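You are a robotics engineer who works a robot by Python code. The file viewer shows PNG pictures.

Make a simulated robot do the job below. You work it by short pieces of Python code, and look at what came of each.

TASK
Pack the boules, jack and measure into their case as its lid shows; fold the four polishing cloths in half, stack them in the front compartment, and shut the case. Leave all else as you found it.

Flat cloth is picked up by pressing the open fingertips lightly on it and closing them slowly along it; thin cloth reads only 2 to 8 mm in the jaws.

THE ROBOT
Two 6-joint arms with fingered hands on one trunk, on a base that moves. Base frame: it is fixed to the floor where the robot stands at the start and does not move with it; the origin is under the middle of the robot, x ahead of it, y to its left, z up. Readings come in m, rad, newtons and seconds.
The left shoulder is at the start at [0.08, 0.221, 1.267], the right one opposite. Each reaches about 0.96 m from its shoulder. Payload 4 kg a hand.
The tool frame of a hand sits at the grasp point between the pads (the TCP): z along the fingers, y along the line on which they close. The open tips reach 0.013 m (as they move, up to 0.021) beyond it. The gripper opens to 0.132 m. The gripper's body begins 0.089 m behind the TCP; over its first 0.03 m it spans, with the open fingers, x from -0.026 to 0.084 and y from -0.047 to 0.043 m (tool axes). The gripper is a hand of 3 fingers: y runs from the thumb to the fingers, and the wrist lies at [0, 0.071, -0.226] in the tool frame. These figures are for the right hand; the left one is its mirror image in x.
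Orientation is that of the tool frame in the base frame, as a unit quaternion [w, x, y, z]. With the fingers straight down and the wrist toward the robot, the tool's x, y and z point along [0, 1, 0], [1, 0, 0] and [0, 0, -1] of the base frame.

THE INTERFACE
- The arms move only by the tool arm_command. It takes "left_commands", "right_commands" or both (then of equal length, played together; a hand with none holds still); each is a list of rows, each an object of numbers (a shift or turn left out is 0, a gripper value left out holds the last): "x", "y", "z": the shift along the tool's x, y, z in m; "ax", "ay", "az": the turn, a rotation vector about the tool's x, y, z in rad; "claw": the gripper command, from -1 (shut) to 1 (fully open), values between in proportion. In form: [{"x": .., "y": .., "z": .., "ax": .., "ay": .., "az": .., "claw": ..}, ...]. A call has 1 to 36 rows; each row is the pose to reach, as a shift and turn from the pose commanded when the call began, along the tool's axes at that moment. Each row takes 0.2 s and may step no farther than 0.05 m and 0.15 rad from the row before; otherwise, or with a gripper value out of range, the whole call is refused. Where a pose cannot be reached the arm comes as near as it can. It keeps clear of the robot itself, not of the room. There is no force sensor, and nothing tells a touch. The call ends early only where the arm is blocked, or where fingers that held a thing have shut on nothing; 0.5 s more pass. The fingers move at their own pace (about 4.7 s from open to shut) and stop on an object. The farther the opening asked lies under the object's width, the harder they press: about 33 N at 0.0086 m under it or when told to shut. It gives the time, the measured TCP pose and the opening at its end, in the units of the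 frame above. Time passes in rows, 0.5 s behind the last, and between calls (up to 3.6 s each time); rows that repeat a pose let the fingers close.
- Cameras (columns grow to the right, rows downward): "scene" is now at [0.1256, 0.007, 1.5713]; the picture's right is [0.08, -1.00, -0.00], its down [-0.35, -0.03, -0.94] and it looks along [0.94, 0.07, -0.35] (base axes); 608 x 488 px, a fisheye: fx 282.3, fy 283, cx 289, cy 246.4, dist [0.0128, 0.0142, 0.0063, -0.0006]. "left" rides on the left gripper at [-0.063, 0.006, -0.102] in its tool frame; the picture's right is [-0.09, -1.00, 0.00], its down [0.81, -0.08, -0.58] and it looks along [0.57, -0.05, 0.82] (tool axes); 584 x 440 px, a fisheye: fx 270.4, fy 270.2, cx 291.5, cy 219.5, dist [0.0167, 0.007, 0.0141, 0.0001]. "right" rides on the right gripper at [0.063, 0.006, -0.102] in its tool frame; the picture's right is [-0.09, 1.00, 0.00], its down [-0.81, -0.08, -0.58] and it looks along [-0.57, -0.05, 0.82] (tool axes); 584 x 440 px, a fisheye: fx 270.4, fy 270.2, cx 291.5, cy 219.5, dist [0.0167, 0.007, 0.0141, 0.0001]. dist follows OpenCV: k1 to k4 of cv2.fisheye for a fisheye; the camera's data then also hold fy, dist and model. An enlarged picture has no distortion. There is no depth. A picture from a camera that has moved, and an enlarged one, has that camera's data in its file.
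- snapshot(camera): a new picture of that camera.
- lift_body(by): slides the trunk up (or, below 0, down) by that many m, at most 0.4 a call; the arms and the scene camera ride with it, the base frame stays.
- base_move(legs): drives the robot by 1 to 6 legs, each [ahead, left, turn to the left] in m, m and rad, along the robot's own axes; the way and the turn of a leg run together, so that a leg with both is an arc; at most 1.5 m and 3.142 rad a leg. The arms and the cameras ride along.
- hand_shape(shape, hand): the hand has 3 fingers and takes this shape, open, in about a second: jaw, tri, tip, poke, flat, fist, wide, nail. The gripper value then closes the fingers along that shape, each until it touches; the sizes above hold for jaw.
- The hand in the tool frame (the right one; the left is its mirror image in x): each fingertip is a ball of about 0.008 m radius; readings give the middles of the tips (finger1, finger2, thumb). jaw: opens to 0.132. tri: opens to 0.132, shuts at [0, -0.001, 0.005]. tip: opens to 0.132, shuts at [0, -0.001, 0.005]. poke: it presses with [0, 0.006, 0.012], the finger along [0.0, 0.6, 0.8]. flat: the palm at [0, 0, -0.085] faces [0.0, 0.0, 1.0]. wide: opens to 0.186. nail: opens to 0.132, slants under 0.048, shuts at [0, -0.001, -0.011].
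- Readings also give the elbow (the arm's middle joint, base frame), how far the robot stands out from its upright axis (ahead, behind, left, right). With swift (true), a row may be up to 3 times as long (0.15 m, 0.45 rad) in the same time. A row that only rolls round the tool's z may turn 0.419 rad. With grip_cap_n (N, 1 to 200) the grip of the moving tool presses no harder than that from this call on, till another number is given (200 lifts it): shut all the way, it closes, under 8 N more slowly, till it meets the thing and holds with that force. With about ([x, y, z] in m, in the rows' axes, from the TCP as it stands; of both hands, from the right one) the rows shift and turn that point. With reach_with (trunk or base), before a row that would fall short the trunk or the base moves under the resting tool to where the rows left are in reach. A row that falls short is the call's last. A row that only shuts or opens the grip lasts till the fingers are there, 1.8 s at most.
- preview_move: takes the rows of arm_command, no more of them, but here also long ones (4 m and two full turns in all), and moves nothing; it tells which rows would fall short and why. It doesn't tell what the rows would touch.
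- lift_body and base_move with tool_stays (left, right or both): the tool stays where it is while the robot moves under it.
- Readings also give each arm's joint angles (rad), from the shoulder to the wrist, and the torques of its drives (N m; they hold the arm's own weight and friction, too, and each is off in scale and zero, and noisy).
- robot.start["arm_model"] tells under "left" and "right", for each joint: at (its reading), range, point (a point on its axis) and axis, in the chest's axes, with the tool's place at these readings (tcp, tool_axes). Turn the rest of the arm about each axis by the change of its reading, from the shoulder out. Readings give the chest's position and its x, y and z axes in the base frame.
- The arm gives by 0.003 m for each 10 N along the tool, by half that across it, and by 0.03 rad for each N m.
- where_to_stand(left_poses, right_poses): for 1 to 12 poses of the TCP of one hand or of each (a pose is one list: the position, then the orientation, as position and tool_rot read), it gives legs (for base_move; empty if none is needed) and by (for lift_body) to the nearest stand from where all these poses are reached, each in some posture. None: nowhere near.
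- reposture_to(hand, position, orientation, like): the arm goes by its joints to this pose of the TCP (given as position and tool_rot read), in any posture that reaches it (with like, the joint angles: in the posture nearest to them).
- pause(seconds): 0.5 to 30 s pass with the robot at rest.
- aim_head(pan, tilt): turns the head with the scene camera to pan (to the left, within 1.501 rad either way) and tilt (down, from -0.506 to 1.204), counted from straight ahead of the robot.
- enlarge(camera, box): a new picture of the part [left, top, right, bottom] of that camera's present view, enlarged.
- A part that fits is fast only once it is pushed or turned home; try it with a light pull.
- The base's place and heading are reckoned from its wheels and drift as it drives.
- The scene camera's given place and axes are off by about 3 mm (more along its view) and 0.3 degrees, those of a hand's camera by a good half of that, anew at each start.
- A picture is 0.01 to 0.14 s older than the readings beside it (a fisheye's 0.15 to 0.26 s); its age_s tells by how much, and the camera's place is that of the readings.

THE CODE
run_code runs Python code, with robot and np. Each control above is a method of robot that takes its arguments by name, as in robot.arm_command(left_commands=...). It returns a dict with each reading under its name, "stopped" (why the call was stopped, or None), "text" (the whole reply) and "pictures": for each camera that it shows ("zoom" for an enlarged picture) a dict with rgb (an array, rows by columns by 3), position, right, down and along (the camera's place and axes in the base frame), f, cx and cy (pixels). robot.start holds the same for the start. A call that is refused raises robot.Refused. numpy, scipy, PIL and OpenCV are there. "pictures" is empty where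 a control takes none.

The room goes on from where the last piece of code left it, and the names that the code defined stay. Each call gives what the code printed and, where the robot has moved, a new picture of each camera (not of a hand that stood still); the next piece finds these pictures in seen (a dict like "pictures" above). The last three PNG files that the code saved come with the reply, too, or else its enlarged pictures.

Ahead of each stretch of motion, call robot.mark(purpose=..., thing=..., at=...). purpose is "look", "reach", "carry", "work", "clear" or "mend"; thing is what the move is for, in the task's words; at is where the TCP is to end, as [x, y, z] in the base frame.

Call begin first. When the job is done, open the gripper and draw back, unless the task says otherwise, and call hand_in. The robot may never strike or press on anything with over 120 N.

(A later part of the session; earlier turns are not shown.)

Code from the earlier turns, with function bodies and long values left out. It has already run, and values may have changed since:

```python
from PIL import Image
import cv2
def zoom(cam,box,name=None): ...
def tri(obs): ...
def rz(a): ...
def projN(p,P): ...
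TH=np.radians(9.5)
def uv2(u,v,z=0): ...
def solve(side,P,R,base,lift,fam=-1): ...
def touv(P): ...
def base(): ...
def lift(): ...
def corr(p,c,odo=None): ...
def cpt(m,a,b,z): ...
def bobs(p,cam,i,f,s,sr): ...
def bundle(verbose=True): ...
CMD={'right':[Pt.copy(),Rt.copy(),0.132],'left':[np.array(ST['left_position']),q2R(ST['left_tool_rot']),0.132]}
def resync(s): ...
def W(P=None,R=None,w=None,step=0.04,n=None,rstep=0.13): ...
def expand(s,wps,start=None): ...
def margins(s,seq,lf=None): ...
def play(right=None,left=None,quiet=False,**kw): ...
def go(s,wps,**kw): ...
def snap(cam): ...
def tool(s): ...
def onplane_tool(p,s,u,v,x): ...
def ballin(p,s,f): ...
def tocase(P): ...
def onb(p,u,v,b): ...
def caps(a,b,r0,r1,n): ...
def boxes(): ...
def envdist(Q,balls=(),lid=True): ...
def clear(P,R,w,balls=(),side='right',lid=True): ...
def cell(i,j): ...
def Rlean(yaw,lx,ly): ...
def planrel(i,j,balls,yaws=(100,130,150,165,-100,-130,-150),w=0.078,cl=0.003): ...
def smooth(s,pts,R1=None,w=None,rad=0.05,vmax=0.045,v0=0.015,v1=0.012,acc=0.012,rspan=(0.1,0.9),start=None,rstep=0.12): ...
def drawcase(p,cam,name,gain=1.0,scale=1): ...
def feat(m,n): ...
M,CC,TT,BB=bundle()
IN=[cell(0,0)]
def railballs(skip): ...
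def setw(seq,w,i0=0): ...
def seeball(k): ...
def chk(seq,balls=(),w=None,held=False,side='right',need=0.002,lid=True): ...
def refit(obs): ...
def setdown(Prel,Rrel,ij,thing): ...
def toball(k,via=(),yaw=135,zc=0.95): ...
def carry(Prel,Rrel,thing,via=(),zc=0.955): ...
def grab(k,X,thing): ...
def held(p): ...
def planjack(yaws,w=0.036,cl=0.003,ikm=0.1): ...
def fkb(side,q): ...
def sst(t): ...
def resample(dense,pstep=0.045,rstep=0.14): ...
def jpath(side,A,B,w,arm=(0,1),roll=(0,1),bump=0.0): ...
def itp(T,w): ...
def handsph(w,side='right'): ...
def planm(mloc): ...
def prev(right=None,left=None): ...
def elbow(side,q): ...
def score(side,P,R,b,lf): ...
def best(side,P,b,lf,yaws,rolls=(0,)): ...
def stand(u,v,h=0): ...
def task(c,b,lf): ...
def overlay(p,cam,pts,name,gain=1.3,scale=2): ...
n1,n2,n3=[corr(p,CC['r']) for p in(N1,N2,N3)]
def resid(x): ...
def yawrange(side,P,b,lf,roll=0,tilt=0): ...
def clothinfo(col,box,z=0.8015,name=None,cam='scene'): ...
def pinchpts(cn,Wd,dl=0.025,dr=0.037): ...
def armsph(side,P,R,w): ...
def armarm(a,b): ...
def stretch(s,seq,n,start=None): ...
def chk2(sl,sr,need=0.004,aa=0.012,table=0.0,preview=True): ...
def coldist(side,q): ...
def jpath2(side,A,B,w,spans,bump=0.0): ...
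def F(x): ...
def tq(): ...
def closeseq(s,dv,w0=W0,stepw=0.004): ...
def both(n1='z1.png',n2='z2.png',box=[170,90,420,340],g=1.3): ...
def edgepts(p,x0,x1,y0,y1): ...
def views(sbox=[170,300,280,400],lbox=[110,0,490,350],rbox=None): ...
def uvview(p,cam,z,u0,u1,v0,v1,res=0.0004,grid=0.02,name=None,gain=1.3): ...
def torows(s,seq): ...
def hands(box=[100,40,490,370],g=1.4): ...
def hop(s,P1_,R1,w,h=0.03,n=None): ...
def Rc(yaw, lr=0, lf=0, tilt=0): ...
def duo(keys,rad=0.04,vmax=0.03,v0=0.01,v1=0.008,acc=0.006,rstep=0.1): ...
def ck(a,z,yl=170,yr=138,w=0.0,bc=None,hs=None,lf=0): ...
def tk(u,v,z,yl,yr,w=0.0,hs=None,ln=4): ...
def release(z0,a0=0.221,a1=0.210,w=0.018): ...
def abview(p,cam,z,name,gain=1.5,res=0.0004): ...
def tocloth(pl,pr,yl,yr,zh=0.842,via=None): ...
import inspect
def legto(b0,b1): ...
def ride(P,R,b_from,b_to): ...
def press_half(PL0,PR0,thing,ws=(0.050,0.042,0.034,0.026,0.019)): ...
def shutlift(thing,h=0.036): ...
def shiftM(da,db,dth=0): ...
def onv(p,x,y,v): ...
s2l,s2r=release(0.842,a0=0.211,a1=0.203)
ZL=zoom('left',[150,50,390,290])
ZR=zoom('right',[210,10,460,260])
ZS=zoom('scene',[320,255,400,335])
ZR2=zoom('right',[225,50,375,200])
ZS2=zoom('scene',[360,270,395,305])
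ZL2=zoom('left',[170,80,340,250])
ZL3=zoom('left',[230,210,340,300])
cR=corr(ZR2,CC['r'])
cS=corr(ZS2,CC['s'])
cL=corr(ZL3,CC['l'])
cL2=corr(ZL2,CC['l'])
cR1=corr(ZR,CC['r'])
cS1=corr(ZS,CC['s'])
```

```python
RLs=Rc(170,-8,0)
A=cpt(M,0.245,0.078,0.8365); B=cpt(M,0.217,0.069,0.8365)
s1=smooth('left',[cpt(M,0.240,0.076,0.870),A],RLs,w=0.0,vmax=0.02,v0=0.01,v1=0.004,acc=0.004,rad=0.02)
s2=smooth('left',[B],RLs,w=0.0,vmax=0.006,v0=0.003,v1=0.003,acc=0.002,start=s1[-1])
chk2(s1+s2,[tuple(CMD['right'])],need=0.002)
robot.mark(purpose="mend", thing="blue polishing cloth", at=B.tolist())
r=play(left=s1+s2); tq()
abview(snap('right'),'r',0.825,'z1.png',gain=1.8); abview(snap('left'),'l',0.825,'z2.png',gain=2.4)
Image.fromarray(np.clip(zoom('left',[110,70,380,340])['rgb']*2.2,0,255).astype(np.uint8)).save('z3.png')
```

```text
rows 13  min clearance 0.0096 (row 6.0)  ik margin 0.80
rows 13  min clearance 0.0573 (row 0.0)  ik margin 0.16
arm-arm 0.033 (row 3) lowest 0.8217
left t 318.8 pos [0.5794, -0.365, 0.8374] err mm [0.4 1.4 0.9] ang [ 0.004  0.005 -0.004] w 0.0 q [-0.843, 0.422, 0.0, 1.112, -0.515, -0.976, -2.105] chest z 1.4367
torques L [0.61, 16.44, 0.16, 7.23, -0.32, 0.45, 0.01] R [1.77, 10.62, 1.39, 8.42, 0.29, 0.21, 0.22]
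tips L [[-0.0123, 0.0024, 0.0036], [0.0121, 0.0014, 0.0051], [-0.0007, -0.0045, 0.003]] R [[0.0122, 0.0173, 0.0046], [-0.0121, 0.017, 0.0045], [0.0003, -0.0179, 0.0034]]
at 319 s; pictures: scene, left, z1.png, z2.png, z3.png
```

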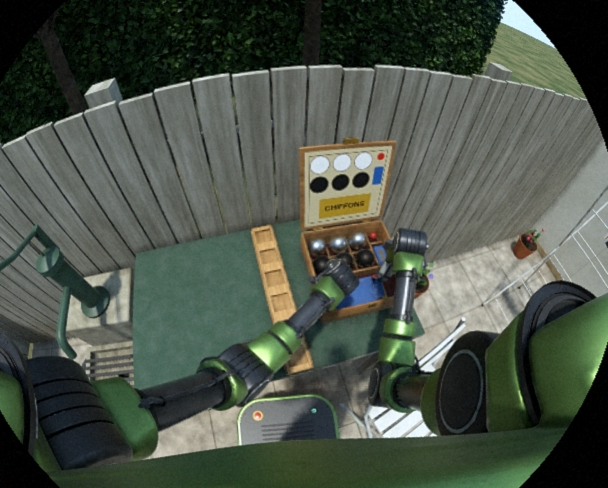

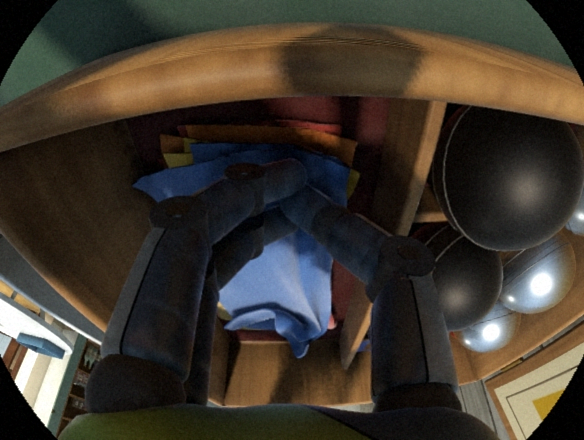

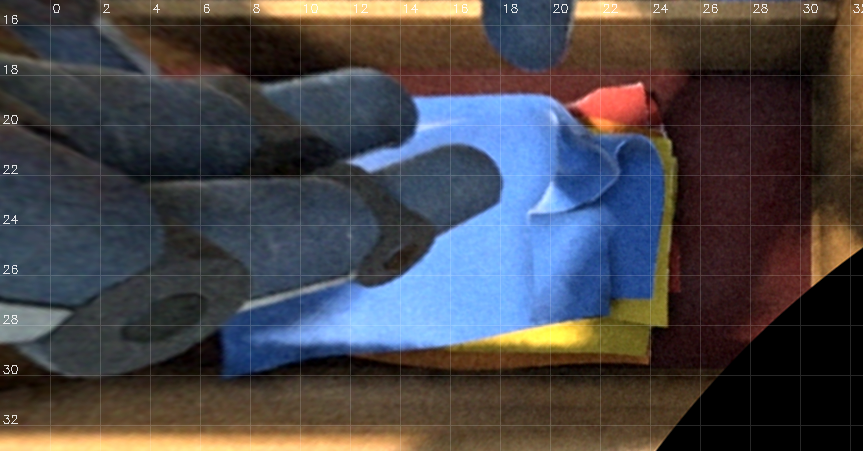

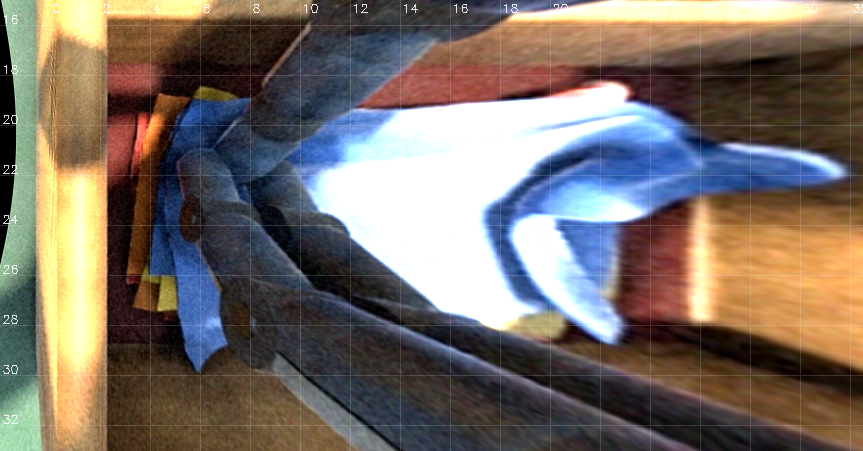

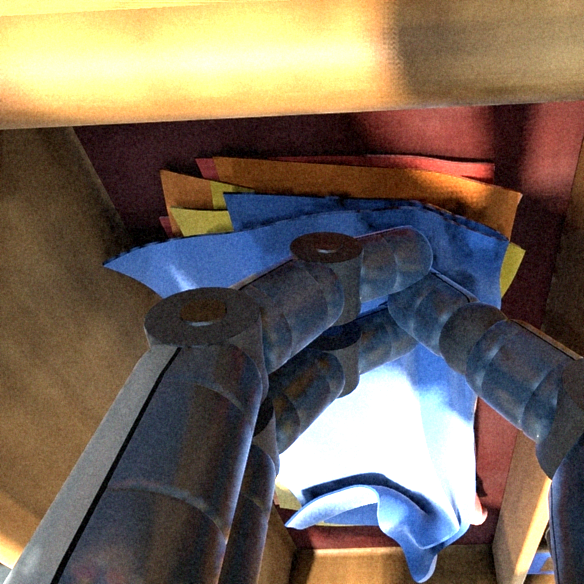

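```python
b_,lf_=base(),lift()
def tst(side,P,R):
    q,m=solve(side,P,R,b_,lf_); return (round(m,2), None if q is None else np.round(q,2).tolist(), None if q is None else round(coldist(side,q),3))
Rp=Rc(88,0,8)
print('pinch',tst('right',cpt(M,0.263,0.212,0.8365),Rp),clear(cpt(M,0.263,0.212,0.8365),Rp,0.055,IN),clear(cpt(M,0.263,0.222,0.8365),Rp,0.0,IN))
for P,R in[(cpt(M,0.235,0.17,0.91),Rc(90,5,0)),(cpt(M,0.225,0.11,1.0),Rc(95,12,-10)),(cpt(M,0.25,0.05,1.12),Rc(105,20,-20)),(uv2(0.45,-0.2,1.14),Rc(120,25,-20)),(uv2(0.40,0.03,1.08),Rc(135,25,-15)),(uv2(0.46,-0.02,0.98),Rc(135,18,0)),(uv2(0.55,-0.10,0.87),Rc(135,12,8)),(uv2(0.63,-0.18,0.822),Rc(135,10,10))]:
    print(touv(P).round(3),tst('right',P,R))
for u,v,z,y in[(0.45,0.2,0.9,225),(0.42,0.22,0.9,235),(0.52,0.18,0.9,215),(0.5,0.2,0.92,220)]: print('park',u,v,z,y,tst('left',uv2(u,v,z),Rc(y,-10,0)))
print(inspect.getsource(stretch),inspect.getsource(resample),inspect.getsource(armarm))
```

```text
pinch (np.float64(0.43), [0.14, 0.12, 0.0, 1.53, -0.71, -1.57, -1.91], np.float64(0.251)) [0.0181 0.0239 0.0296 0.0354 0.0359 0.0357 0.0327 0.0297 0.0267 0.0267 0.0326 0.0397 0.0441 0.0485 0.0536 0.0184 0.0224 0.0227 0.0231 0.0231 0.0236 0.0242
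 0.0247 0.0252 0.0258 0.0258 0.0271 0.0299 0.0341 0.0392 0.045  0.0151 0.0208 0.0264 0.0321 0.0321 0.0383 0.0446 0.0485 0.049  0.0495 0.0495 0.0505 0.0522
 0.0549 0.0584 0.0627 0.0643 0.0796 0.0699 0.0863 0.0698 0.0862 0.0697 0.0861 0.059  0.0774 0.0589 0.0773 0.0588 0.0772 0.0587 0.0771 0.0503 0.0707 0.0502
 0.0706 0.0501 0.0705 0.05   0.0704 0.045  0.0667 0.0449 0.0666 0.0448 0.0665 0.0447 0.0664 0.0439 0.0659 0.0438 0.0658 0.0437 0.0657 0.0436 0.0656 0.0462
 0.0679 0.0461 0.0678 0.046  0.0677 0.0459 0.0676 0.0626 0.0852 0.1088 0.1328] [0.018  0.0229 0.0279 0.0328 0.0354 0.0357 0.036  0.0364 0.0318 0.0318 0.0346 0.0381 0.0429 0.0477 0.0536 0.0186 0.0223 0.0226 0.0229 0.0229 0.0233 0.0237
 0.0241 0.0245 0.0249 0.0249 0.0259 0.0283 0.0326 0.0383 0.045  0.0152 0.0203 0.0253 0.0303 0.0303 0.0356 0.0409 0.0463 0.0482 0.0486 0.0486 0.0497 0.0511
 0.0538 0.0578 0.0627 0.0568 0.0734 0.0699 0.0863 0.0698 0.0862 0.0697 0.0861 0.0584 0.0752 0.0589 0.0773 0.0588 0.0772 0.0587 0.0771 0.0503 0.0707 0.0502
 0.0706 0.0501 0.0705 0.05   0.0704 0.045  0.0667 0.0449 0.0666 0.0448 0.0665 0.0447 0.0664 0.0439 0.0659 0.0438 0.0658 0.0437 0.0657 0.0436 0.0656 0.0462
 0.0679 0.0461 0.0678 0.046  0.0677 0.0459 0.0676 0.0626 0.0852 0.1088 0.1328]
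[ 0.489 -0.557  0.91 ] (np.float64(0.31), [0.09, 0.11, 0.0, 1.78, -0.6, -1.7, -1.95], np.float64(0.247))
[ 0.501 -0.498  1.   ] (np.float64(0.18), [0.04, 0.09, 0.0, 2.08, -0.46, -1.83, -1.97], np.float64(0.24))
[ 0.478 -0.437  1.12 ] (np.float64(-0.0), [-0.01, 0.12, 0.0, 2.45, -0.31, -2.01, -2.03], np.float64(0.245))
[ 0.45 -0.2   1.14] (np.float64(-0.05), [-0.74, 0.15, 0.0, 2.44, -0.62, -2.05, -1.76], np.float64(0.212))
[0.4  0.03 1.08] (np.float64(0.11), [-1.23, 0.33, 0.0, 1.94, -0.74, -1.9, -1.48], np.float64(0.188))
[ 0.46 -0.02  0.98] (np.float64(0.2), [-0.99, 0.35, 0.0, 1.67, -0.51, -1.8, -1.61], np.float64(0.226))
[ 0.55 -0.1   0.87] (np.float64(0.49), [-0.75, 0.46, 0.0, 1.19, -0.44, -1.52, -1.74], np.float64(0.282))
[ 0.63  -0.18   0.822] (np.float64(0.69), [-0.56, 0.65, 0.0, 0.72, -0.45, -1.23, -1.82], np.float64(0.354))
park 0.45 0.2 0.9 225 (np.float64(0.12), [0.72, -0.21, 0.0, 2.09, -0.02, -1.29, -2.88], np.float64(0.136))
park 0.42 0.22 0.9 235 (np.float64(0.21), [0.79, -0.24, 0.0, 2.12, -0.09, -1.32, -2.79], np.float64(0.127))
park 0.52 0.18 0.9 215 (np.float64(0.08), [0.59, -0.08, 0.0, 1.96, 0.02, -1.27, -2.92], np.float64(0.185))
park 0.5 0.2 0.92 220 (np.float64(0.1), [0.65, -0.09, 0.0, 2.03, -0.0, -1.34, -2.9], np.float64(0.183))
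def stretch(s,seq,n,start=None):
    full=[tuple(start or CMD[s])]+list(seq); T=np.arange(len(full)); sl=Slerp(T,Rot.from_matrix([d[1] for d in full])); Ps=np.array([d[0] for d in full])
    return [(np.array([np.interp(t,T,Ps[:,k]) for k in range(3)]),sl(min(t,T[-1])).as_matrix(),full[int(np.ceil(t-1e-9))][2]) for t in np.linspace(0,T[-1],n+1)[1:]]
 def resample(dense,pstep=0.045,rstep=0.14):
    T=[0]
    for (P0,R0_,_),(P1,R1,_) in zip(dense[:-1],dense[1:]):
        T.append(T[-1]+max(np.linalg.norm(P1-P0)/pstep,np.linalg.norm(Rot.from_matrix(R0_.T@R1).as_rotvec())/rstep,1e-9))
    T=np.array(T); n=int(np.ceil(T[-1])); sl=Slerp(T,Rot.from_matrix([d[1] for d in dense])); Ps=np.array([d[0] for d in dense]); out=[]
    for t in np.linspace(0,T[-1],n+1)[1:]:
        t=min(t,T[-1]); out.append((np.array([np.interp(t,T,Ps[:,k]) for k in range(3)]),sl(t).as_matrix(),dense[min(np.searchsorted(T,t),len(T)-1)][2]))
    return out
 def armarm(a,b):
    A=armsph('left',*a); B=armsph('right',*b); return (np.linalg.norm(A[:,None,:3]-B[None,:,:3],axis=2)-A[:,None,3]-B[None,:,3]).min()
at 319 s; pictures: none, as the robot has not moved
```

```python
def solo(side,keys,rad=0.05,vmax=0.04,v0=0.012,v1=0.01,acc=0.008,rstep=0.12,start=None):
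    old={s:list(CMD[s]) for s in CMD}; st=list(start or CMD[side]); CMD['left']=list(st); CMD['right']=list(st)
    try: l,_=duo([(P,P,R,R,w) for P,R,w in keys],rad=rad,vmax=vmax,v0=v0,v1=v1,acc=acc,rstep=rstep)
    finally: CMD.update(old)
    return l
PARK=(uv2(0.47,0.20,0.92),Rc(224,-10,0),0.045)
sl=solo('left',[(cpt(M,0.226,0.068,0.945),Rc(170,-8,0),0.0),(uv2(0.49,-0.25,0.95),Rc(180,-8,0),0.045),PARK],vmax=0.047,acc=0.012,rad=0.04)
HOV=(cpt(M,0.262,0.212,0.878),Rp,0.055)
sr=solo('right',[(cpt(M,0.245,0.215,0.915),Rc(100,3,5),0.055),HOV],vmax=0.02,rstep=0.11)
sr=[tuple(CMD['right'])]*6+sr
print(len(sl),len(sr)); chk2(sl,sr,need=0.004); print(np.round(margins('left',sl),2))
robot.mark(purpose="mend", thing="blue polishing cloth", at=HOV[0].tolist())
r=play(left=sl,right=sr)
abview(snap('right'),'r',0.828,'z1.png',gain=1.8)
ZR=zoom('right',[150,60,430,340]); ZS=zoom('scene',[325,255,405,335])
Image.fromarray(np.clip(ZR['rgb']*1.8,0,255).astype(np.uint8)).save('z2.png'); Image.fromarray(np.clip(ZS['rgb']*1.3,0,255).astype(np.uint8)).save('z3.png')
```

```text
19 15
rows 19  min clearance 0.0280 (row 0.0)  ik margin 0.13
rows 19  min clearance 0.0230 (row 14.0)  ik margin 0.16
arm-arm 0.044 (row 1) lowest 0.8394
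[0.87 0.83 0.77 0.7  0.66 0.63 0.62 0.54 0.47 0.42 0.38 0.35 0.33 0.33 0.28 0.22 0.17 0.15 0.13]
right t 324.0 pos [0.553, -0.5134, 0.8788] err mm [0.1 0.6 0.8] ang [ 0.002 -0.001  0.001] w 0.0546 q [0.145, 0.122, 0.0, 1.656, -0.717, -1.669, -1.986] chest z 1.4367
left t 324.0 pos [0.4306, 0.2761, 0.9192] err mm [ 0.1  1.3 -0.8] ang [-0.004  0.007 -0.002] w 0.0458 q [0.682, -0.145, 0.0, 2.091, -0.019, -1.36, -2.868] chest z 1.4367
at 324 s; pictures: scene, right, left, z1.png, z2.png, z3.png
```

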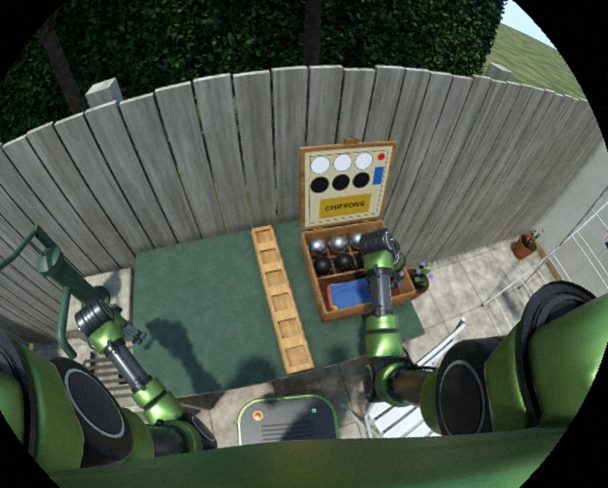

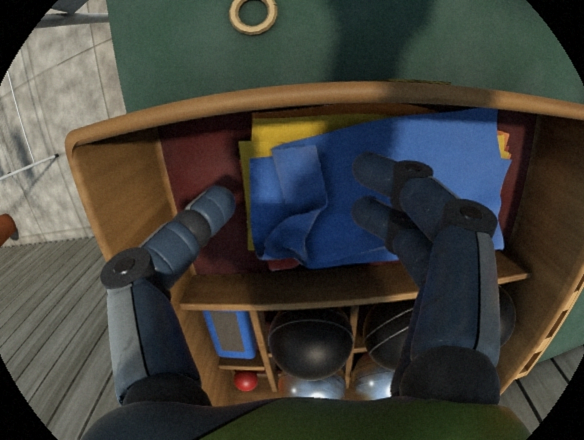

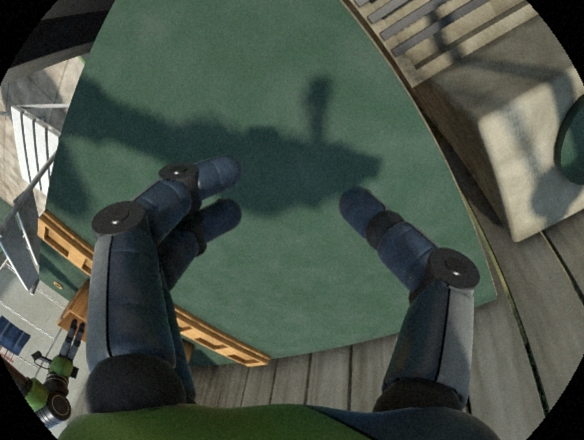

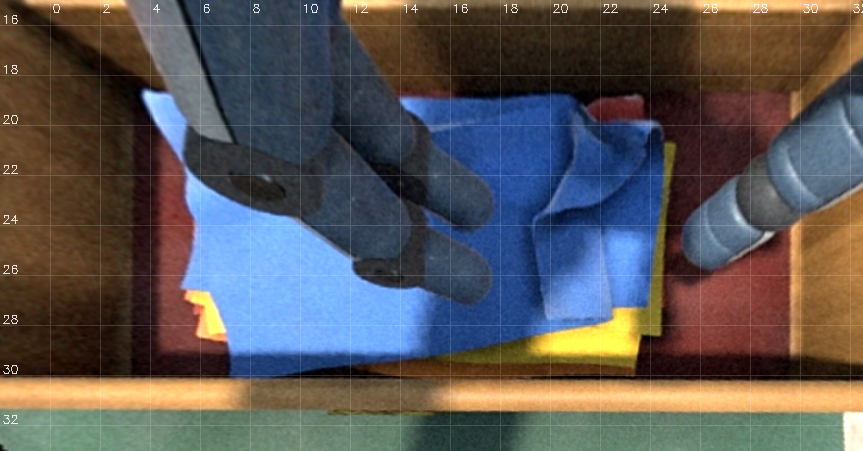

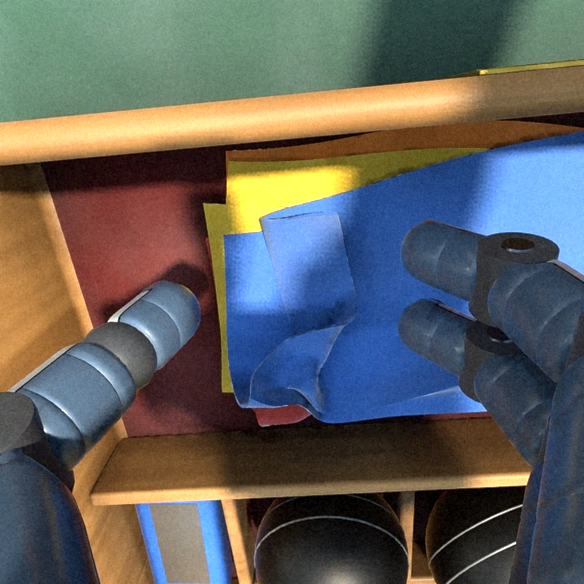

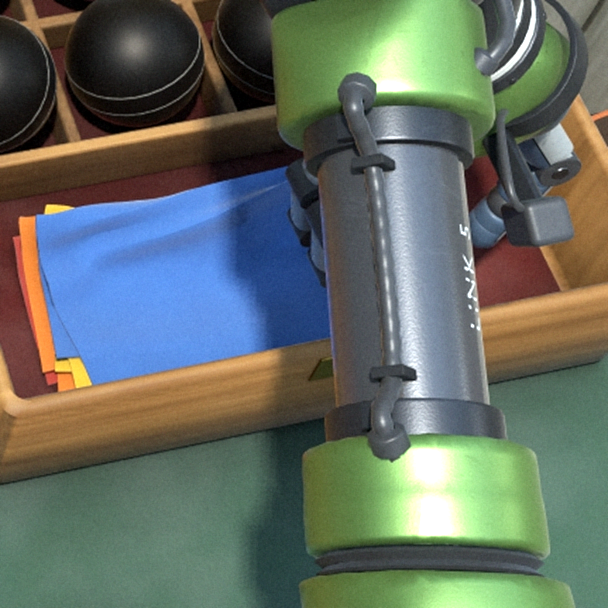

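```python
A=cpt(M,0.262,0.211,0.8358)
s1=smooth('right',[A],Rp,w=0.055,vmax=0.014,v0=0.008,v1=0.003,acc=0.004)
ws=[0.047,0.039,0.031,0.023,0.016]
s2=[(cpt(M,0.262,0.211+0.009*(i+1)/len(ws),0.8358),Rp,w) for i,w in enumerate(ws)]
chk(s1+s2,IN,side='right',need=0.004); assert prev(right=s1+s2)
robot.mark(purpose="mend", thing="blue polishing cloth", at=s2[-1][0].tolist())
r=play(right=s1+s2,grip_cap_n=10); tq()
Image.fromarray(np.clip(zoom('right',[190,90,410,310])['rgb']*1.9,0,255).astype(np.uint8)).save('z1.png')
```

```text
rows 10  min clearance 0.0144 (row 4.0)  ik margin 0.36
right t 326.6 pos [0.5545, -0.5216, 0.8362] err mm [0.6 0.3 0.4] ang [ 0.002 -0.001  0.001] w 0.0175 q [0.164, 0.126, 0.0, 1.529, -0.712, -1.562, -1.918] chest z 1.4367
torques L [0.09, 5.87, 0.23, 7.37, 0.02, 0.41, 0.04] R [1.98, 11.38, 1.53, 8.08, -0.25, -0.25, 0.15]
tips L [[-0.0119, 0.03, 0.0046], [0.0114, 0.0307, 0.0049], [0.0002, -0.0331, 0.0041]] R [[0.0115, 0.0159, 0.0053], [-0.0126, 0.0165, 0.0047], [-0.0004, -0.0176, 0.0038]]
at 327 s; pictures: scene, right, z1.png
```

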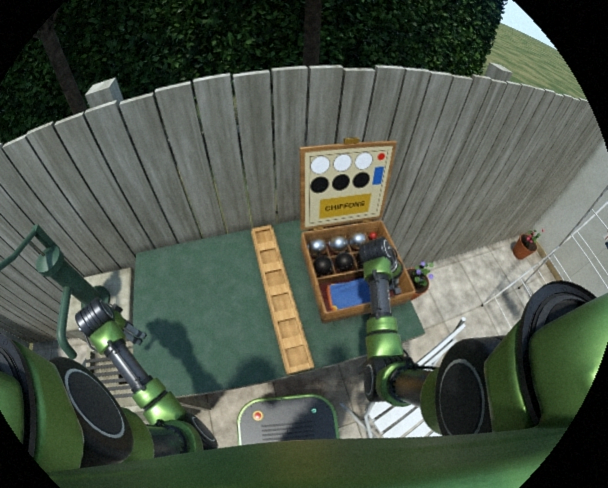

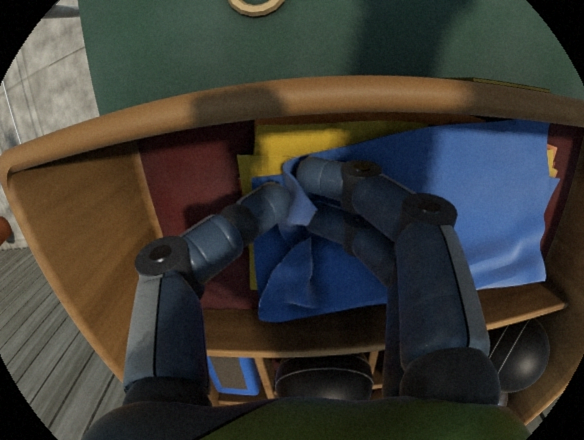

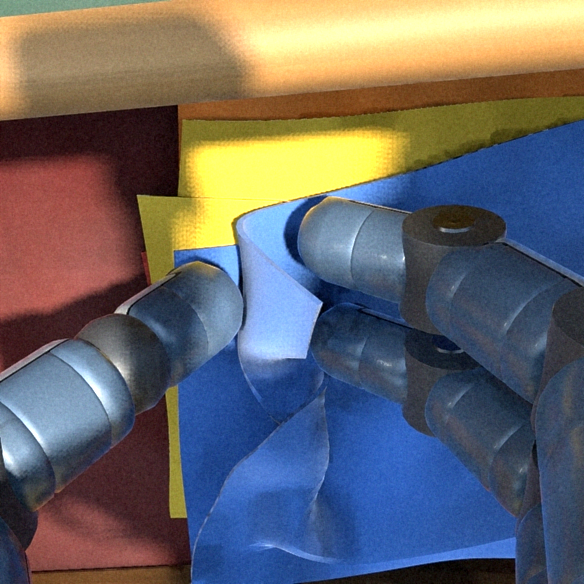

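```python
P,R,_=CMD['right']
keys=[(cpt(M,0.252,0.20,0.885),Rc(90,3,4),0.0),(cpt(M,0.228,0.14,0.97),Rc(95,8,-12),0.0),(cpt(M,0.235,0.075,1.08),Rc(103,10,-29),0.0),(uv2(0.48,-0.37,1.15),Rc(112,10,-38),0.0),(uv2(0.43,-0.12,1.135),Rc(128,15,-33),0.0),(uv2(0.40,0.03,1.09),Rc(135,22,-20),0.0)]
sr=solo('right',keys,vmax=0.03,v0=0.005,v1=0.005,acc=0.003,rad=0.06)
print(len(sr),np.round(margins('right',sr),2)); chk2([tuple(CMD['left'])],sr[:35],need=0.004); print(min(armarm(tuple(CMD['left']),x) for x in sr))
r=play(right=[(P,R,0.0)]*2,grip_cap_n=10)
robot.mark(purpose="mend", thing="blue polishing cloth", at=sr[-1][0].tolist())
n1=next(i for i,x in enumerate(sr) if x[0][2]>0.90)
r=play(right=sr[:n1+1])
Image.fromarray(np.clip(zoom('right',[130,40,470,380])['rgb']*1.7,0,255).astype(np.uint8)).save('z1.png')
```

```text
34 [ 0.44  0.42  0.4   0.38  0.36  0.35  0.34  0.34  0.33  0.33  0.29  0.21  0.14  0.08  0.03 -0.   -0.02 -0.01  0.01  0.04  0.07  0.11  0.14  0.13  0.13  0.11
  0.1   0.09  0.09  0.09  0.1   0.1   0.1   0.11]
rows 34  min clearance 0.5345 (row 0.0)  ik margin 0.13
rows 34  min clearance 0.0210 (row 0.0)  ik margin -0.02
Traceback (most recent call last):
  File "code144", line 4, in <module>
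    print(len(sr),np.round(margins('right',sr),2)); chk2([tuple(CMD['left'])],sr[:35],need=0.004); print(min(armarm(tuple(CMD['left']),x) for x in sr))
                                                    ~~~~^^^^^^^^^^^^^^^^^^^^^^^^^^^^^^^^^^^^^^^^^
  File "code70", line 24, in chk2
    chk(sl,IN,side='left',need=need); chk(sr,IN,side='right',need=need)
                                      ~~~^^^^^^^^^^^^^^^^^^^^^^^^^^^^^^
  File "code33", line 8, in chk
    print(s); assert min(cl)>=need and mg>0.02 and b>0, 'path check failed'
                     ^^^^^^^^^^^^^^^^^^^^^^^^^^^^^^^^^
AssertionError: path check failed
at 327 s; pictures: none, as the robot has not moved
```

```python
print([np.round(solve('right',*sr[i][:2],b_,lf_)[0],2) for i in(15,17)])
keys=[(cpt(M,0.252,0.20,0.885),Rc(90,3,4),0.0),(cpt(M,0.224,0.14,0.97),Rc(95,8,-12),0.0),(cpt(M,0.205,0.075,1.075),Rc(103,10,-30),0.0),(uv2(0.545,-0.37,1.145),Rc(112,10,-38),0.0),(uv2(0.48,-0.12,1.135),Rc(128,15,-33),0.0),(uv2(0.41,0.03,1.09),Rc(135,22,-20),0.0)]
sr=solo('right',keys,vmax=0.03,v0=0.005,v1=0.005,acc=0.003,rad=0.06)
print(len(sr),np.round(margins('right',sr),2)); chk2([tuple(CMD['left'])],sr[:35],need=0.004); print(min(armarm(tuple(CMD['left']),x) for x in sr))
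r=play(right=[(P,R,0.0)]*2,grip_cap_n=10)
robot.mark(purpose="mend", thing="blue polishing cloth", at=sr[-1][0].tolist())
n1=next(i for i,x in enumerate(sr) if x[0][2]>0.90)
r=play(right=sr[:n1+1])
Image.fromarray(np.clip(zoom('right',[130,40,470,380])['rgb']*1.7,0,255).astype(np.uint8)).save('z1.png')
```

```text
[array([-0.36, -0.08,  0.  ,  2.57, -0.67, -1.69, -1.83]), array([-0.58, -0.06,  0.  ,  2.58, -0.81, -1.74, -1.79])]
35 [0.44 0.42 0.41 0.38 0.37 0.35 0.34 0.34 0.34 0.34 0.35 0.29 0.23 0.2  0.18 0.16 0.15 0.15 0.16 0.18 0.2  0.22 0.23 0.22 0.21 0.19 0.16 0.15 0.14 0.13 0.12
 0.12 0.12 0.12 0.12]
rows 35  min clearance 0.5345 (row 0.0)  ik margin 0.13
rows 35  min clearance 0.0209 (row 0.0)  ik margin 0.12
arm-arm 0.022 (row 34) lowest 0.8275
0.021605837106803298
right t 328.6 pos [0.5544, -0.5214, 0.8361] err mm [0.5 0.5 0.3] ang [ 0.002 -0.001  0.001] w 0.0044 q [0.164, 0.126, 0.0, 1.529, -0.712, -1.562, -1.918] chest z 1.4367
right t 330.6 pos [0.5675, -0.4805, 0.9111] err mm [0.1 0.9 0.7] ang [ 0.003  0.001 -0.003] w 0.0039 q [0.131, 0.079, 0.0, 1.826, -0.586, -1.658, -1.991] chest z 1.4367
at 331 s; pictures: scene, right, z1.png
```

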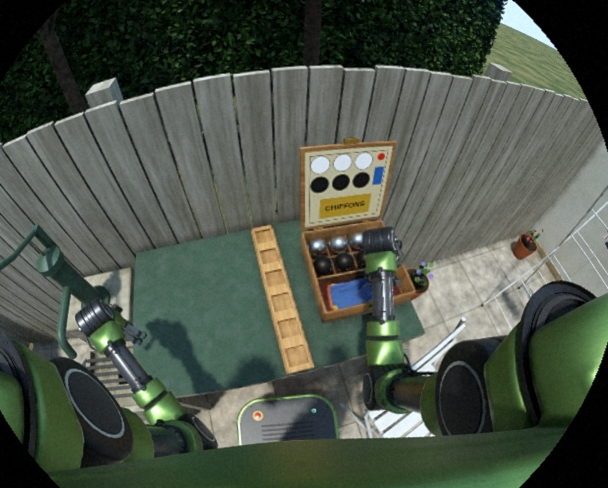

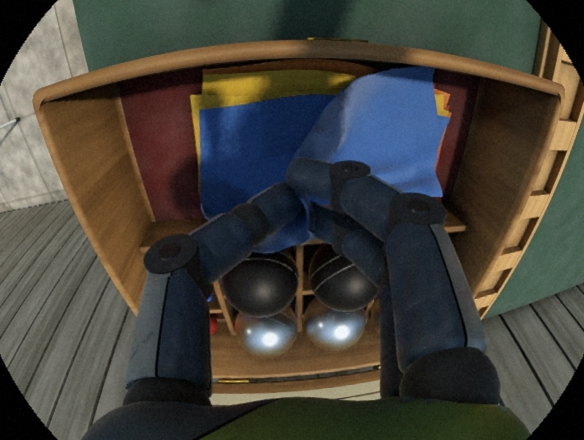

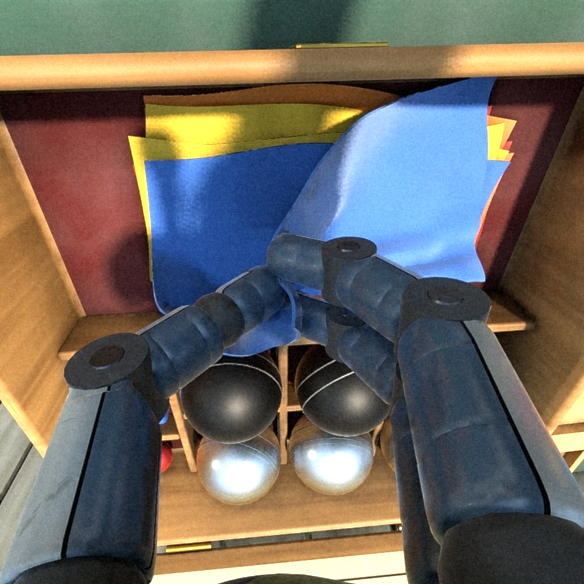

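```python
r=play(right=sr[n1+1:])
Image.fromarray(np.clip(zoom('scene',[130,230,300,400])['rgb']*1.3,0,255).astype(np.uint8)).save('z1.png')
Image.fromarray(np.clip(zoom('right',[130,20,470,360])['rgb']*1.5,0,255).astype(np.uint8)).save('z2.png')
Image.fromarray(np.clip(zoom('scene',[320,255,405,335])['rgb']*1.1,0,255).astype(np.uint8)).save('z3.png')
```

```text
right t 337.8 pos [0.3988, 0.098, 1.0888] err mm [-0.6  0.7 -1.2] ang [ 0.002  0.001 -0.001] w 0.0036 q [-1.255, 0.344, 0.0, 1.923, -0.853, -1.888, -1.494] chest z 1.4367
at 339 s; pictures: scene, right, z1.png, z2.png, z3.png
```

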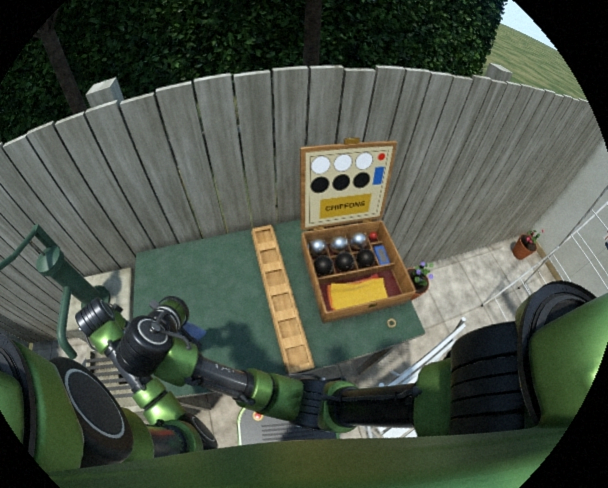

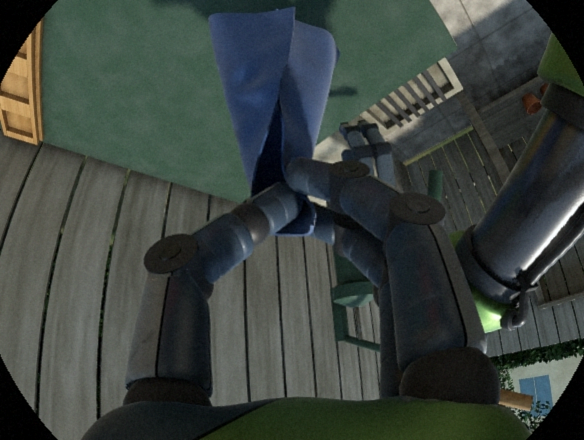

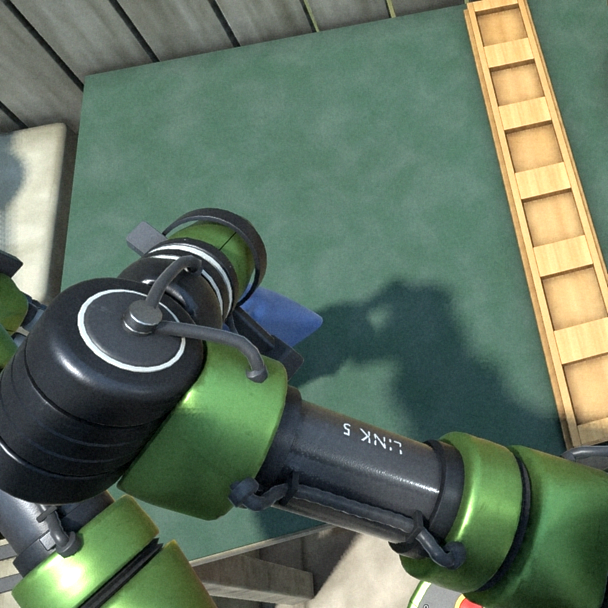

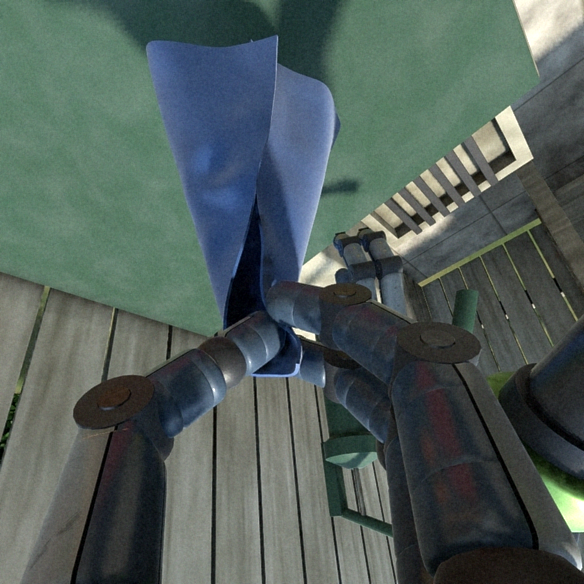

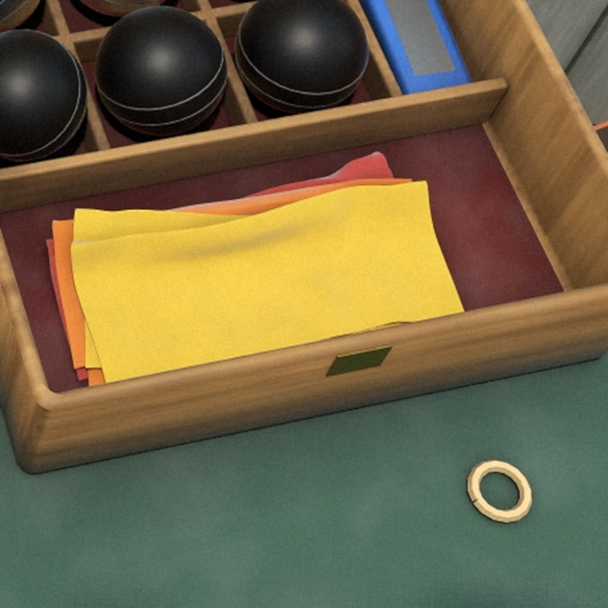

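```python
pl_=snap('left'); Image.fromarray(np.clip(pl_['rgb']*1.4,0,255).astype(np.uint8)).save('z1.png')
ZL=zoom('left',[0,130,260,440]); Image.fromarray(np.clip(ZL['rgb']*1.6,0,255).astype(np.uint8)).save('z2.png')
ZR=zoom('right',[170,0,400,250]); Image.fromarray(np.clip(ZR['rgb']*1.9,0,255).astype(np.uint8)).save('z3.png')
print(touv(pl_['position']),touv(ZR['position']))
```

```text
[0.4215 0.2609 1.0122] [ 0.3322 -0.0409  1.1462]
at 339 s; pictures: z1.png, z2.png, z3.png
```

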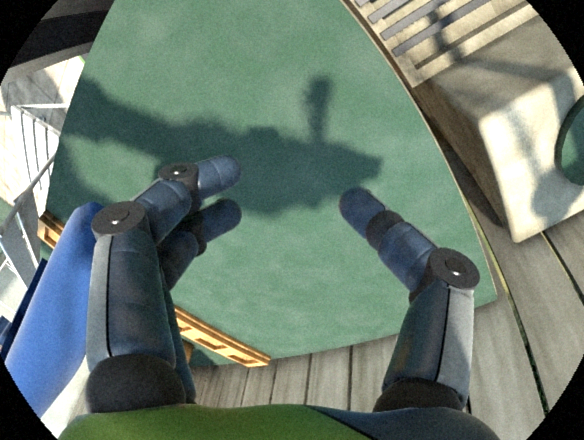

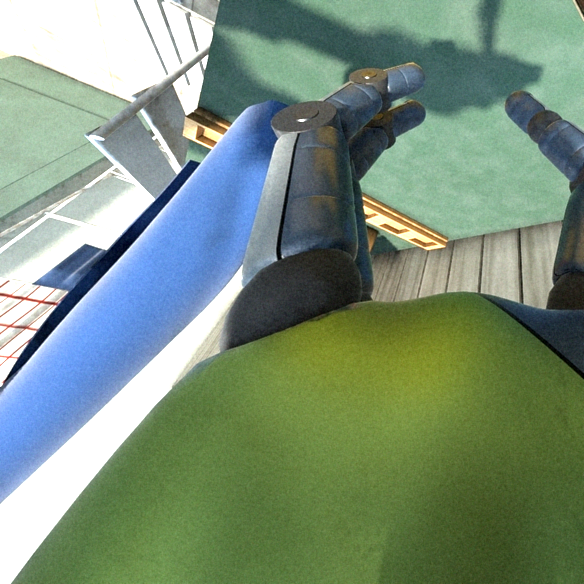

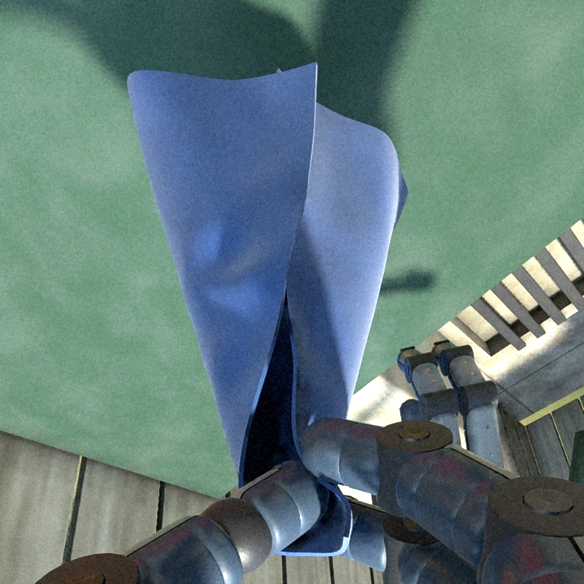

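```python
cR=corr(ZR,CC['r']); cL=corr(ZL,CC['l'])
for nr,pr_ in dict(Ca=(316,64),Cb=(279,69),Lbend=(130,74),Rbend=(390,135),tip=(408,190)).items():
    for nl,pl2 in dict(p1=(33,284),p2=(86,243),p3=(190,160),p4=(270,100),p5=(250,105),p6=(112,250)).items():
        X,e=tri([(cR,*pr_),(cL,*pl2)])
        if e[0]<0.006: print(nr,nl,touv(X).round(4),e,'dist from pinch',np.linalg.norm(X-CMD['right'][0]).round(3))
ZL2=zoom('left',[0,185,125,400]); Image.fromarray(np.clip(ZL2['rgb']*1.7,0,255).astype(np.uint8)).save('z2.png')
ZR2=zoom('right',[200,0,350,110]); Image.fromarray(np.clip(ZR2['rgb']*2.0,0,255).astype(np.uint8)).save('z3.png')
```

```text
Ca p2 [0.3728 0.0034 0.9939] [0.0049, 0.0049] dist from pinch 0.106
Ca p3 [0.3791 0.0196 0.9415] [0.0005, 0.0005] dist from pinch 0.152
Ca p4 [0.3876 0.0383 0.882 ] [0.0054, 0.0054] dist from pinch 0.209
Cb p1 [ 0.3726 -0.0078  1.0134] [0.0034, 0.0034] dist from pinch 0.093
Cb p2 [ 0.3755 -0.0027  0.9942] [0.0012, 0.0012] dist from pinch 0.107
Cb p3 [0.3829 0.012  0.9407] [0.0056, 0.0056] dist from pinch 0.153
Rbend p3 [0.3798 0.0498 0.9493] [0.0043, 0.0043] dist from pinch 0.145
Rbend p4 [0.3871 0.073  0.9004] [0.0012, 0.0012] dist from pinch 0.196
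Rbend p5 [0.3832 0.0689 0.9098] [0.0006, 0.0006] dist from pinch 0.186
tip p3 [0.3845 0.067  0.9544] [0.0026, 0.0026] dist from pinch 0.143
tip p4 [0.3921 0.0916 0.9116] [0.0004, 0.0004] dist from pinch 0.19
tip p5 [0.3884 0.0873 0.9198] [0.0021, 0.0021] dist from pinch 0.181
at 339 s; pictures: z2.png, z3.png
```

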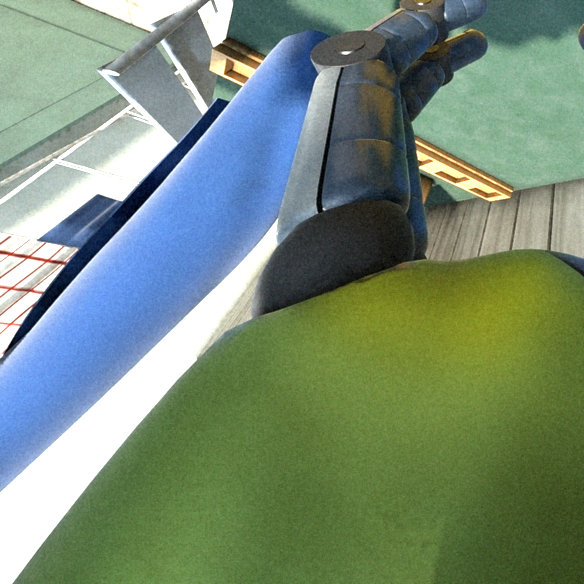

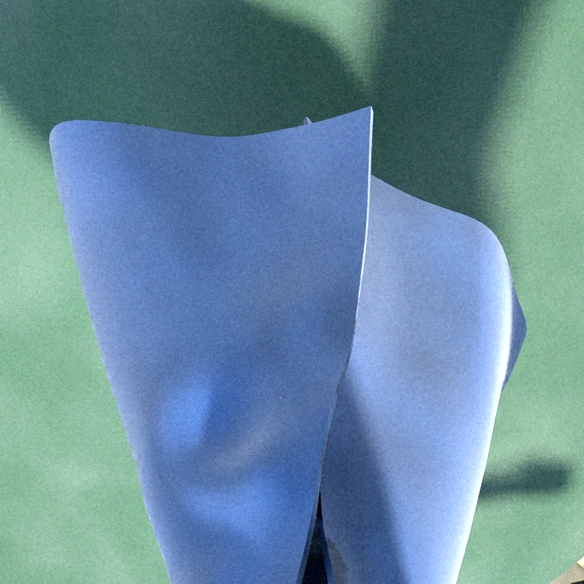

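```python
PS={c:corr(snap(n),CC[c]) for c,n in(('l','left'),('r','right'),('s','scene'))}
def sect(z,u0=0.34,u1=0.48,v0=-0.05,v1=0.12,res=0.0004):
    us=np.arange(u1,u0,-res); vs=np.arange(v1,v0,-res); U,V=np.meshgrid(us,vs,indexing='ij'); P=np.stack([U,V,np.full_like(U,z)],-1)@rz(TH).T; out=[]
    for c in 'lr':
        x,y=projN(PS[c],P); out.append(cv2.remap(np.ascontiguousarray(PS[c]['rgb']),x.astype(np.float32),y.astype(np.float32),cv2.INTER_LINEAR).astype(float))
    m=[(o[...,2]>1.35*o[...,0])&(o[...,2]>1.15*o[...,1]) for o in out]
    im=np.clip((out[0]+out[1])*0.8,0,255); im[m[0]&m[1]]=im[m[0]&m[1]]*0.6+np.array([100,0,0]); im=im.astype(np.uint8).copy()
    for u in np.arange(u0,u1,0.02): j=int(round((u1-u)/res)); cv2.line(im,(0,j),(im.shape[1],j),(200,200,200),1); cv2.putText(im,'%d'%round(u*100),(2,j-2),0,0.4,(255,255,255),1)
    for v in np.arange(-0.04,v1,0.02): j=int(round((v1-v)/res)); cv2.line(im,(j,0),(j,im.shape[0]),(200,200,200),1); cv2.putText(im,'%d'%round(v*100),(j+2,12),0,0.4,(255,255,255),1)
    cv2.putText(im,'z=%.3f'%z,(200,340),0,0.6,(255,255,0),2); return im
Image.fromarray(np.vstack([np.hstack([sect(z) for z in zs]) for zs in((1.0,0.96,0.94),(0.925,0.91,0.88))])).save('z1.png')
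for yaw in(180,190,200,210):
    print(yaw,[(ln,lf,tst('left',uv2(0.405,0.06,0.93),Rc(yaw,ln,lf))[0]) for ln in(-40,-55,-70) for lf in(0,-15)])
```

```text
180 [(-40, 0, np.float64(0.26)), (-40, -15, np.float64(0.44)), (-55, 0, np.float64(0.23)), (-55, -15, np.float64(0.42)), (-70, 0, np.float64(0.19)), (-70, -15, np.float64(0.33))]
190 [(-40, 0, np.float64(0.09)), (-40, -15, np.float64(0.32)), (-55, 0, np.float64(0.07)), (-55, -15, np.float64(0.27)), (-70, 0, np.float64(0.04)), (-70, -15, np.float64(0.2))]
200 [(-40, 0, np.float64(-0.1)), (-40, -15, np.float64(0.13)), (-55, 0, np.float64(-0.1)), (-55, -15, np.float64(0.09)), (-70, 0, np.float64(-0.12)), (-70, -15, np.float64(0.04))]
210 [(-40, 0, np.float64(0.0)), (-40, -15, np.float64(-0.09)), (-55, 0, np.float64(-0.02)), (-55, -15, np.float64(-0.09)), (-70, 0, np.float64(-0.01)), (-70, -15, np.float64(-0.13))]
at 339 s; pictures: z1.png
```

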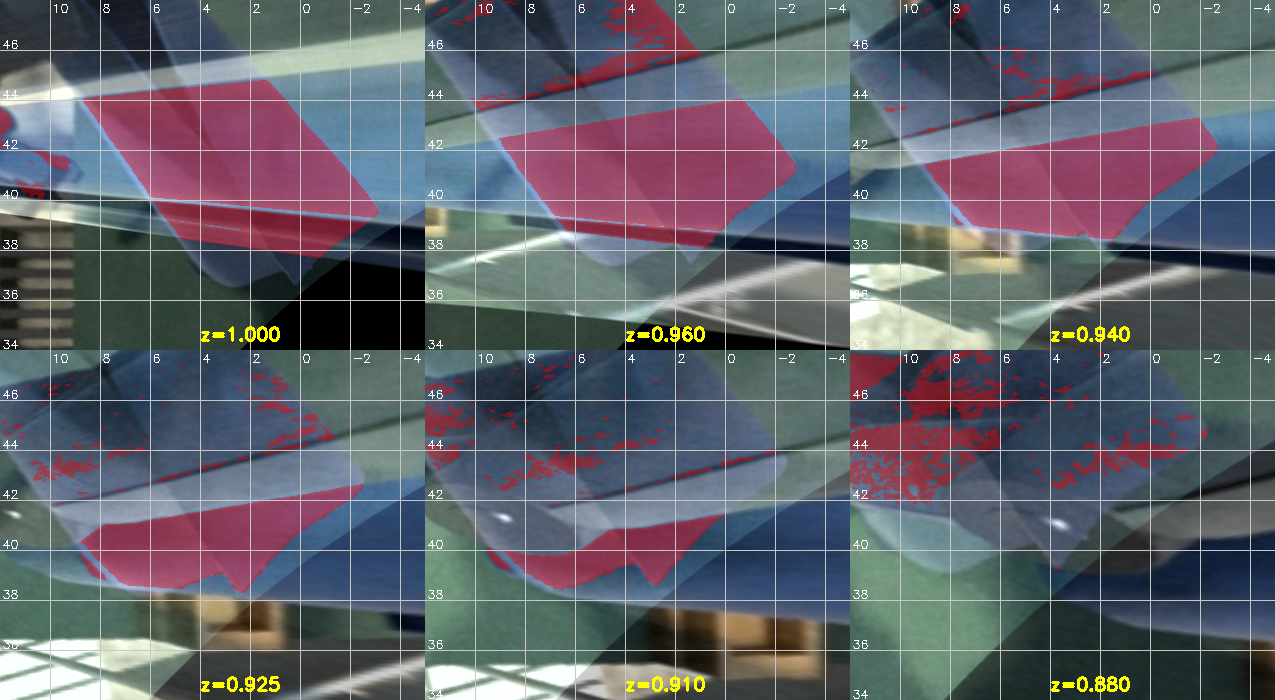

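```python
RLp=Rc(183,-52,-6); zl=RLp[:,2]
TGT=uv2(0.402,0.066,0.926)
PRE=TGT-zl*0.05
sl=solo('left',[(uv2(0.43,0.17,0.95),Rc(200,-35,-5),0.07),(PRE,RLp,0.07)],vmax=0.025,rstep=0.12,rad=0.04)
print(len(sl),np.round(margins('left',sl),2)); chk2(sl,[tuple(CMD['right'])],need=0.004)
robot.mark(purpose="mend", thing="blue polishing cloth", at=TGT.tolist())
r=play(left=sl)
ZL=zoom('left',[130,60,470,400]); Image.fromarray(np.clip(ZL['rgb']*1.3,0,255).astype(np.uint8)).save('z1.png')
ZR=zoom('right',[190,0,440,250]); Image.fromarray(np.clip(ZR['rgb']*1.7,0,255).astype(np.uint8)).save('z2.png')
PS={c:corr(snap(n),CC[c]) for c,n in(('l','left'),('r','right'),('s','scene'))}
Image.fromarray(np.vstack([np.hstack([sect(z) for z in zs]) for zs in((0.96,0.94),(0.925,0.91))])).save('z3.png')
```

```text
9 [ 0.03 -0.08 -0.11 -0.03  0.04  0.09  0.15  0.2   0.23]
rows 9  min clearance 0.4690 (row 8.0)  ik margin -0.11
Traceback (most recent call last):
  File "code150", line 5, in <module>
    print(len(sl),np.round(margins('left',sl),2)); chk2(sl,[tuple(CMD['right'])],need=0.004)
                                                   ~~~~^^^^^^^^^^^^^^^^^^^^^^^^^^^^^^^^^^^^^
  File "code70", line 24, in chk2
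    chk(sl,IN,side='left',need=need); chk(sr,IN,side='right',need=need)
    ~~~^^^^^^^^^^^^^^^^^^^^^^^^^^^^^
  File "code33", line 8, in chk
    print(s); assert min(cl)>=need and mg>0.02 and b>0, 'path check failed'
                     ^^^^^^^^^^^^^^^^^^^^^^^^^^^^^^^^^
AssertionError: path check failed
at 339 s; pictures: none, as the robot has not moved
```

```python
best_=[]
for yaw in(195,205,215):
  for ln in(-20,-30,-40):
    for lf in(-5,-15,-25):
      for vv in(0.14,0.17):
        s=solo('left',[(uv2(0.43,vv,0.95),Rc(yaw,ln,lf),0.07),(PRE,RLp,0.07)],vmax=0.025,rstep=0.12,rad=0.04)
        best_.append((round(float(margins('left',s).min()),3),len(s),yaw,ln,lf,vv))
best_.sort(reverse=True); print(best_[:10]); print(touv(PRE))
```

```text
[(-0.081, 10, 205, -20, -15, 0.17), (-0.084, 12, 195, -20, -25, 0.17), (-0.084, 11, 205, -20, -25, 0.17), (-0.087, 11, 195, -30, -25, 0.17), (-0.087, 10, 195, -20, -15, 0.14), (-0.088, 10, 195, -30, -5, 0.17), (-0.088, 10, 195, -40, -15, 0.17), (-0.089, 10, 195, -20, -5, 0.14), (-0.091, 11, 195, -40, -25, 0.17), (-0.096, 12, 195, -20, -25, 0.14)]
[0.3975 0.1053 0.9565]
at 339 s; pictures: none, as the robot has not moved
```

```python
for x in sl: print(touv(x[0]).round(3),tst('left',*x[:2]))
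print([ (j['range']) for j in robot.start['arm_model']['left']['joints']] if 'joints' in robot.start['arm_model']['left'] else robot.start['arm_model']['left'].keys())
```

```text
[0.462 0.194 0.926] (np.float64(0.03), [0.76, -0.17, 0.0, 2.12, 0.14, -1.37, -2.98], np.float64(0.152))
[0.455 0.188 0.932] (np.float64(-0.08), [0.84, -0.17, 0.0, 2.13, 0.3, -1.41, -3.08], np.float64(0.15))
[0.447 0.182 0.937] (np.float64(-0.11), [0.91, -0.17, 0.0, 2.12, 0.45, -1.45, 3.11], np.float64(0.15))
[0.44  0.175 0.941] (np.float64(-0.03), [0.98, -0.17, 0.0, 2.1, 0.59, -1.51, 3.03], np.float64(0.152))
[0.433 0.167 0.945] (np.float64(0.04), [1.03, -0.16, 0.0, 2.07, 0.72, -1.57, 2.97], np.float64(0.156))
[0.423 0.153 0.95 ] (np.float64(0.09), [1.08, -0.18, 0.0, 2.06, 0.85, -1.62, 2.91], np.float64(0.15))
[0.413 0.136 0.953] (np.float64(0.15), [1.12, -0.2, 0.0, 2.04, 0.97, -1.67, 2.85], np.float64(0.143))
[0.404 0.118 0.955] (np.float64(0.2), [1.14, -0.22, 0.0, 2.02, 1.07, -1.71, 2.8], np.float64(0.137))
[0.397 0.105 0.957] (np.float64(0.23), [1.15, -0.24, 0.0, 2.0, 1.14, -1.74, 2.77], np.float64(0.134))
dict_keys(['at', 'range', 'point', 'axis', 'slides', 'tcp', 'tool_axes'])
at 339 s; pictures: none, as the robot has not moved
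```

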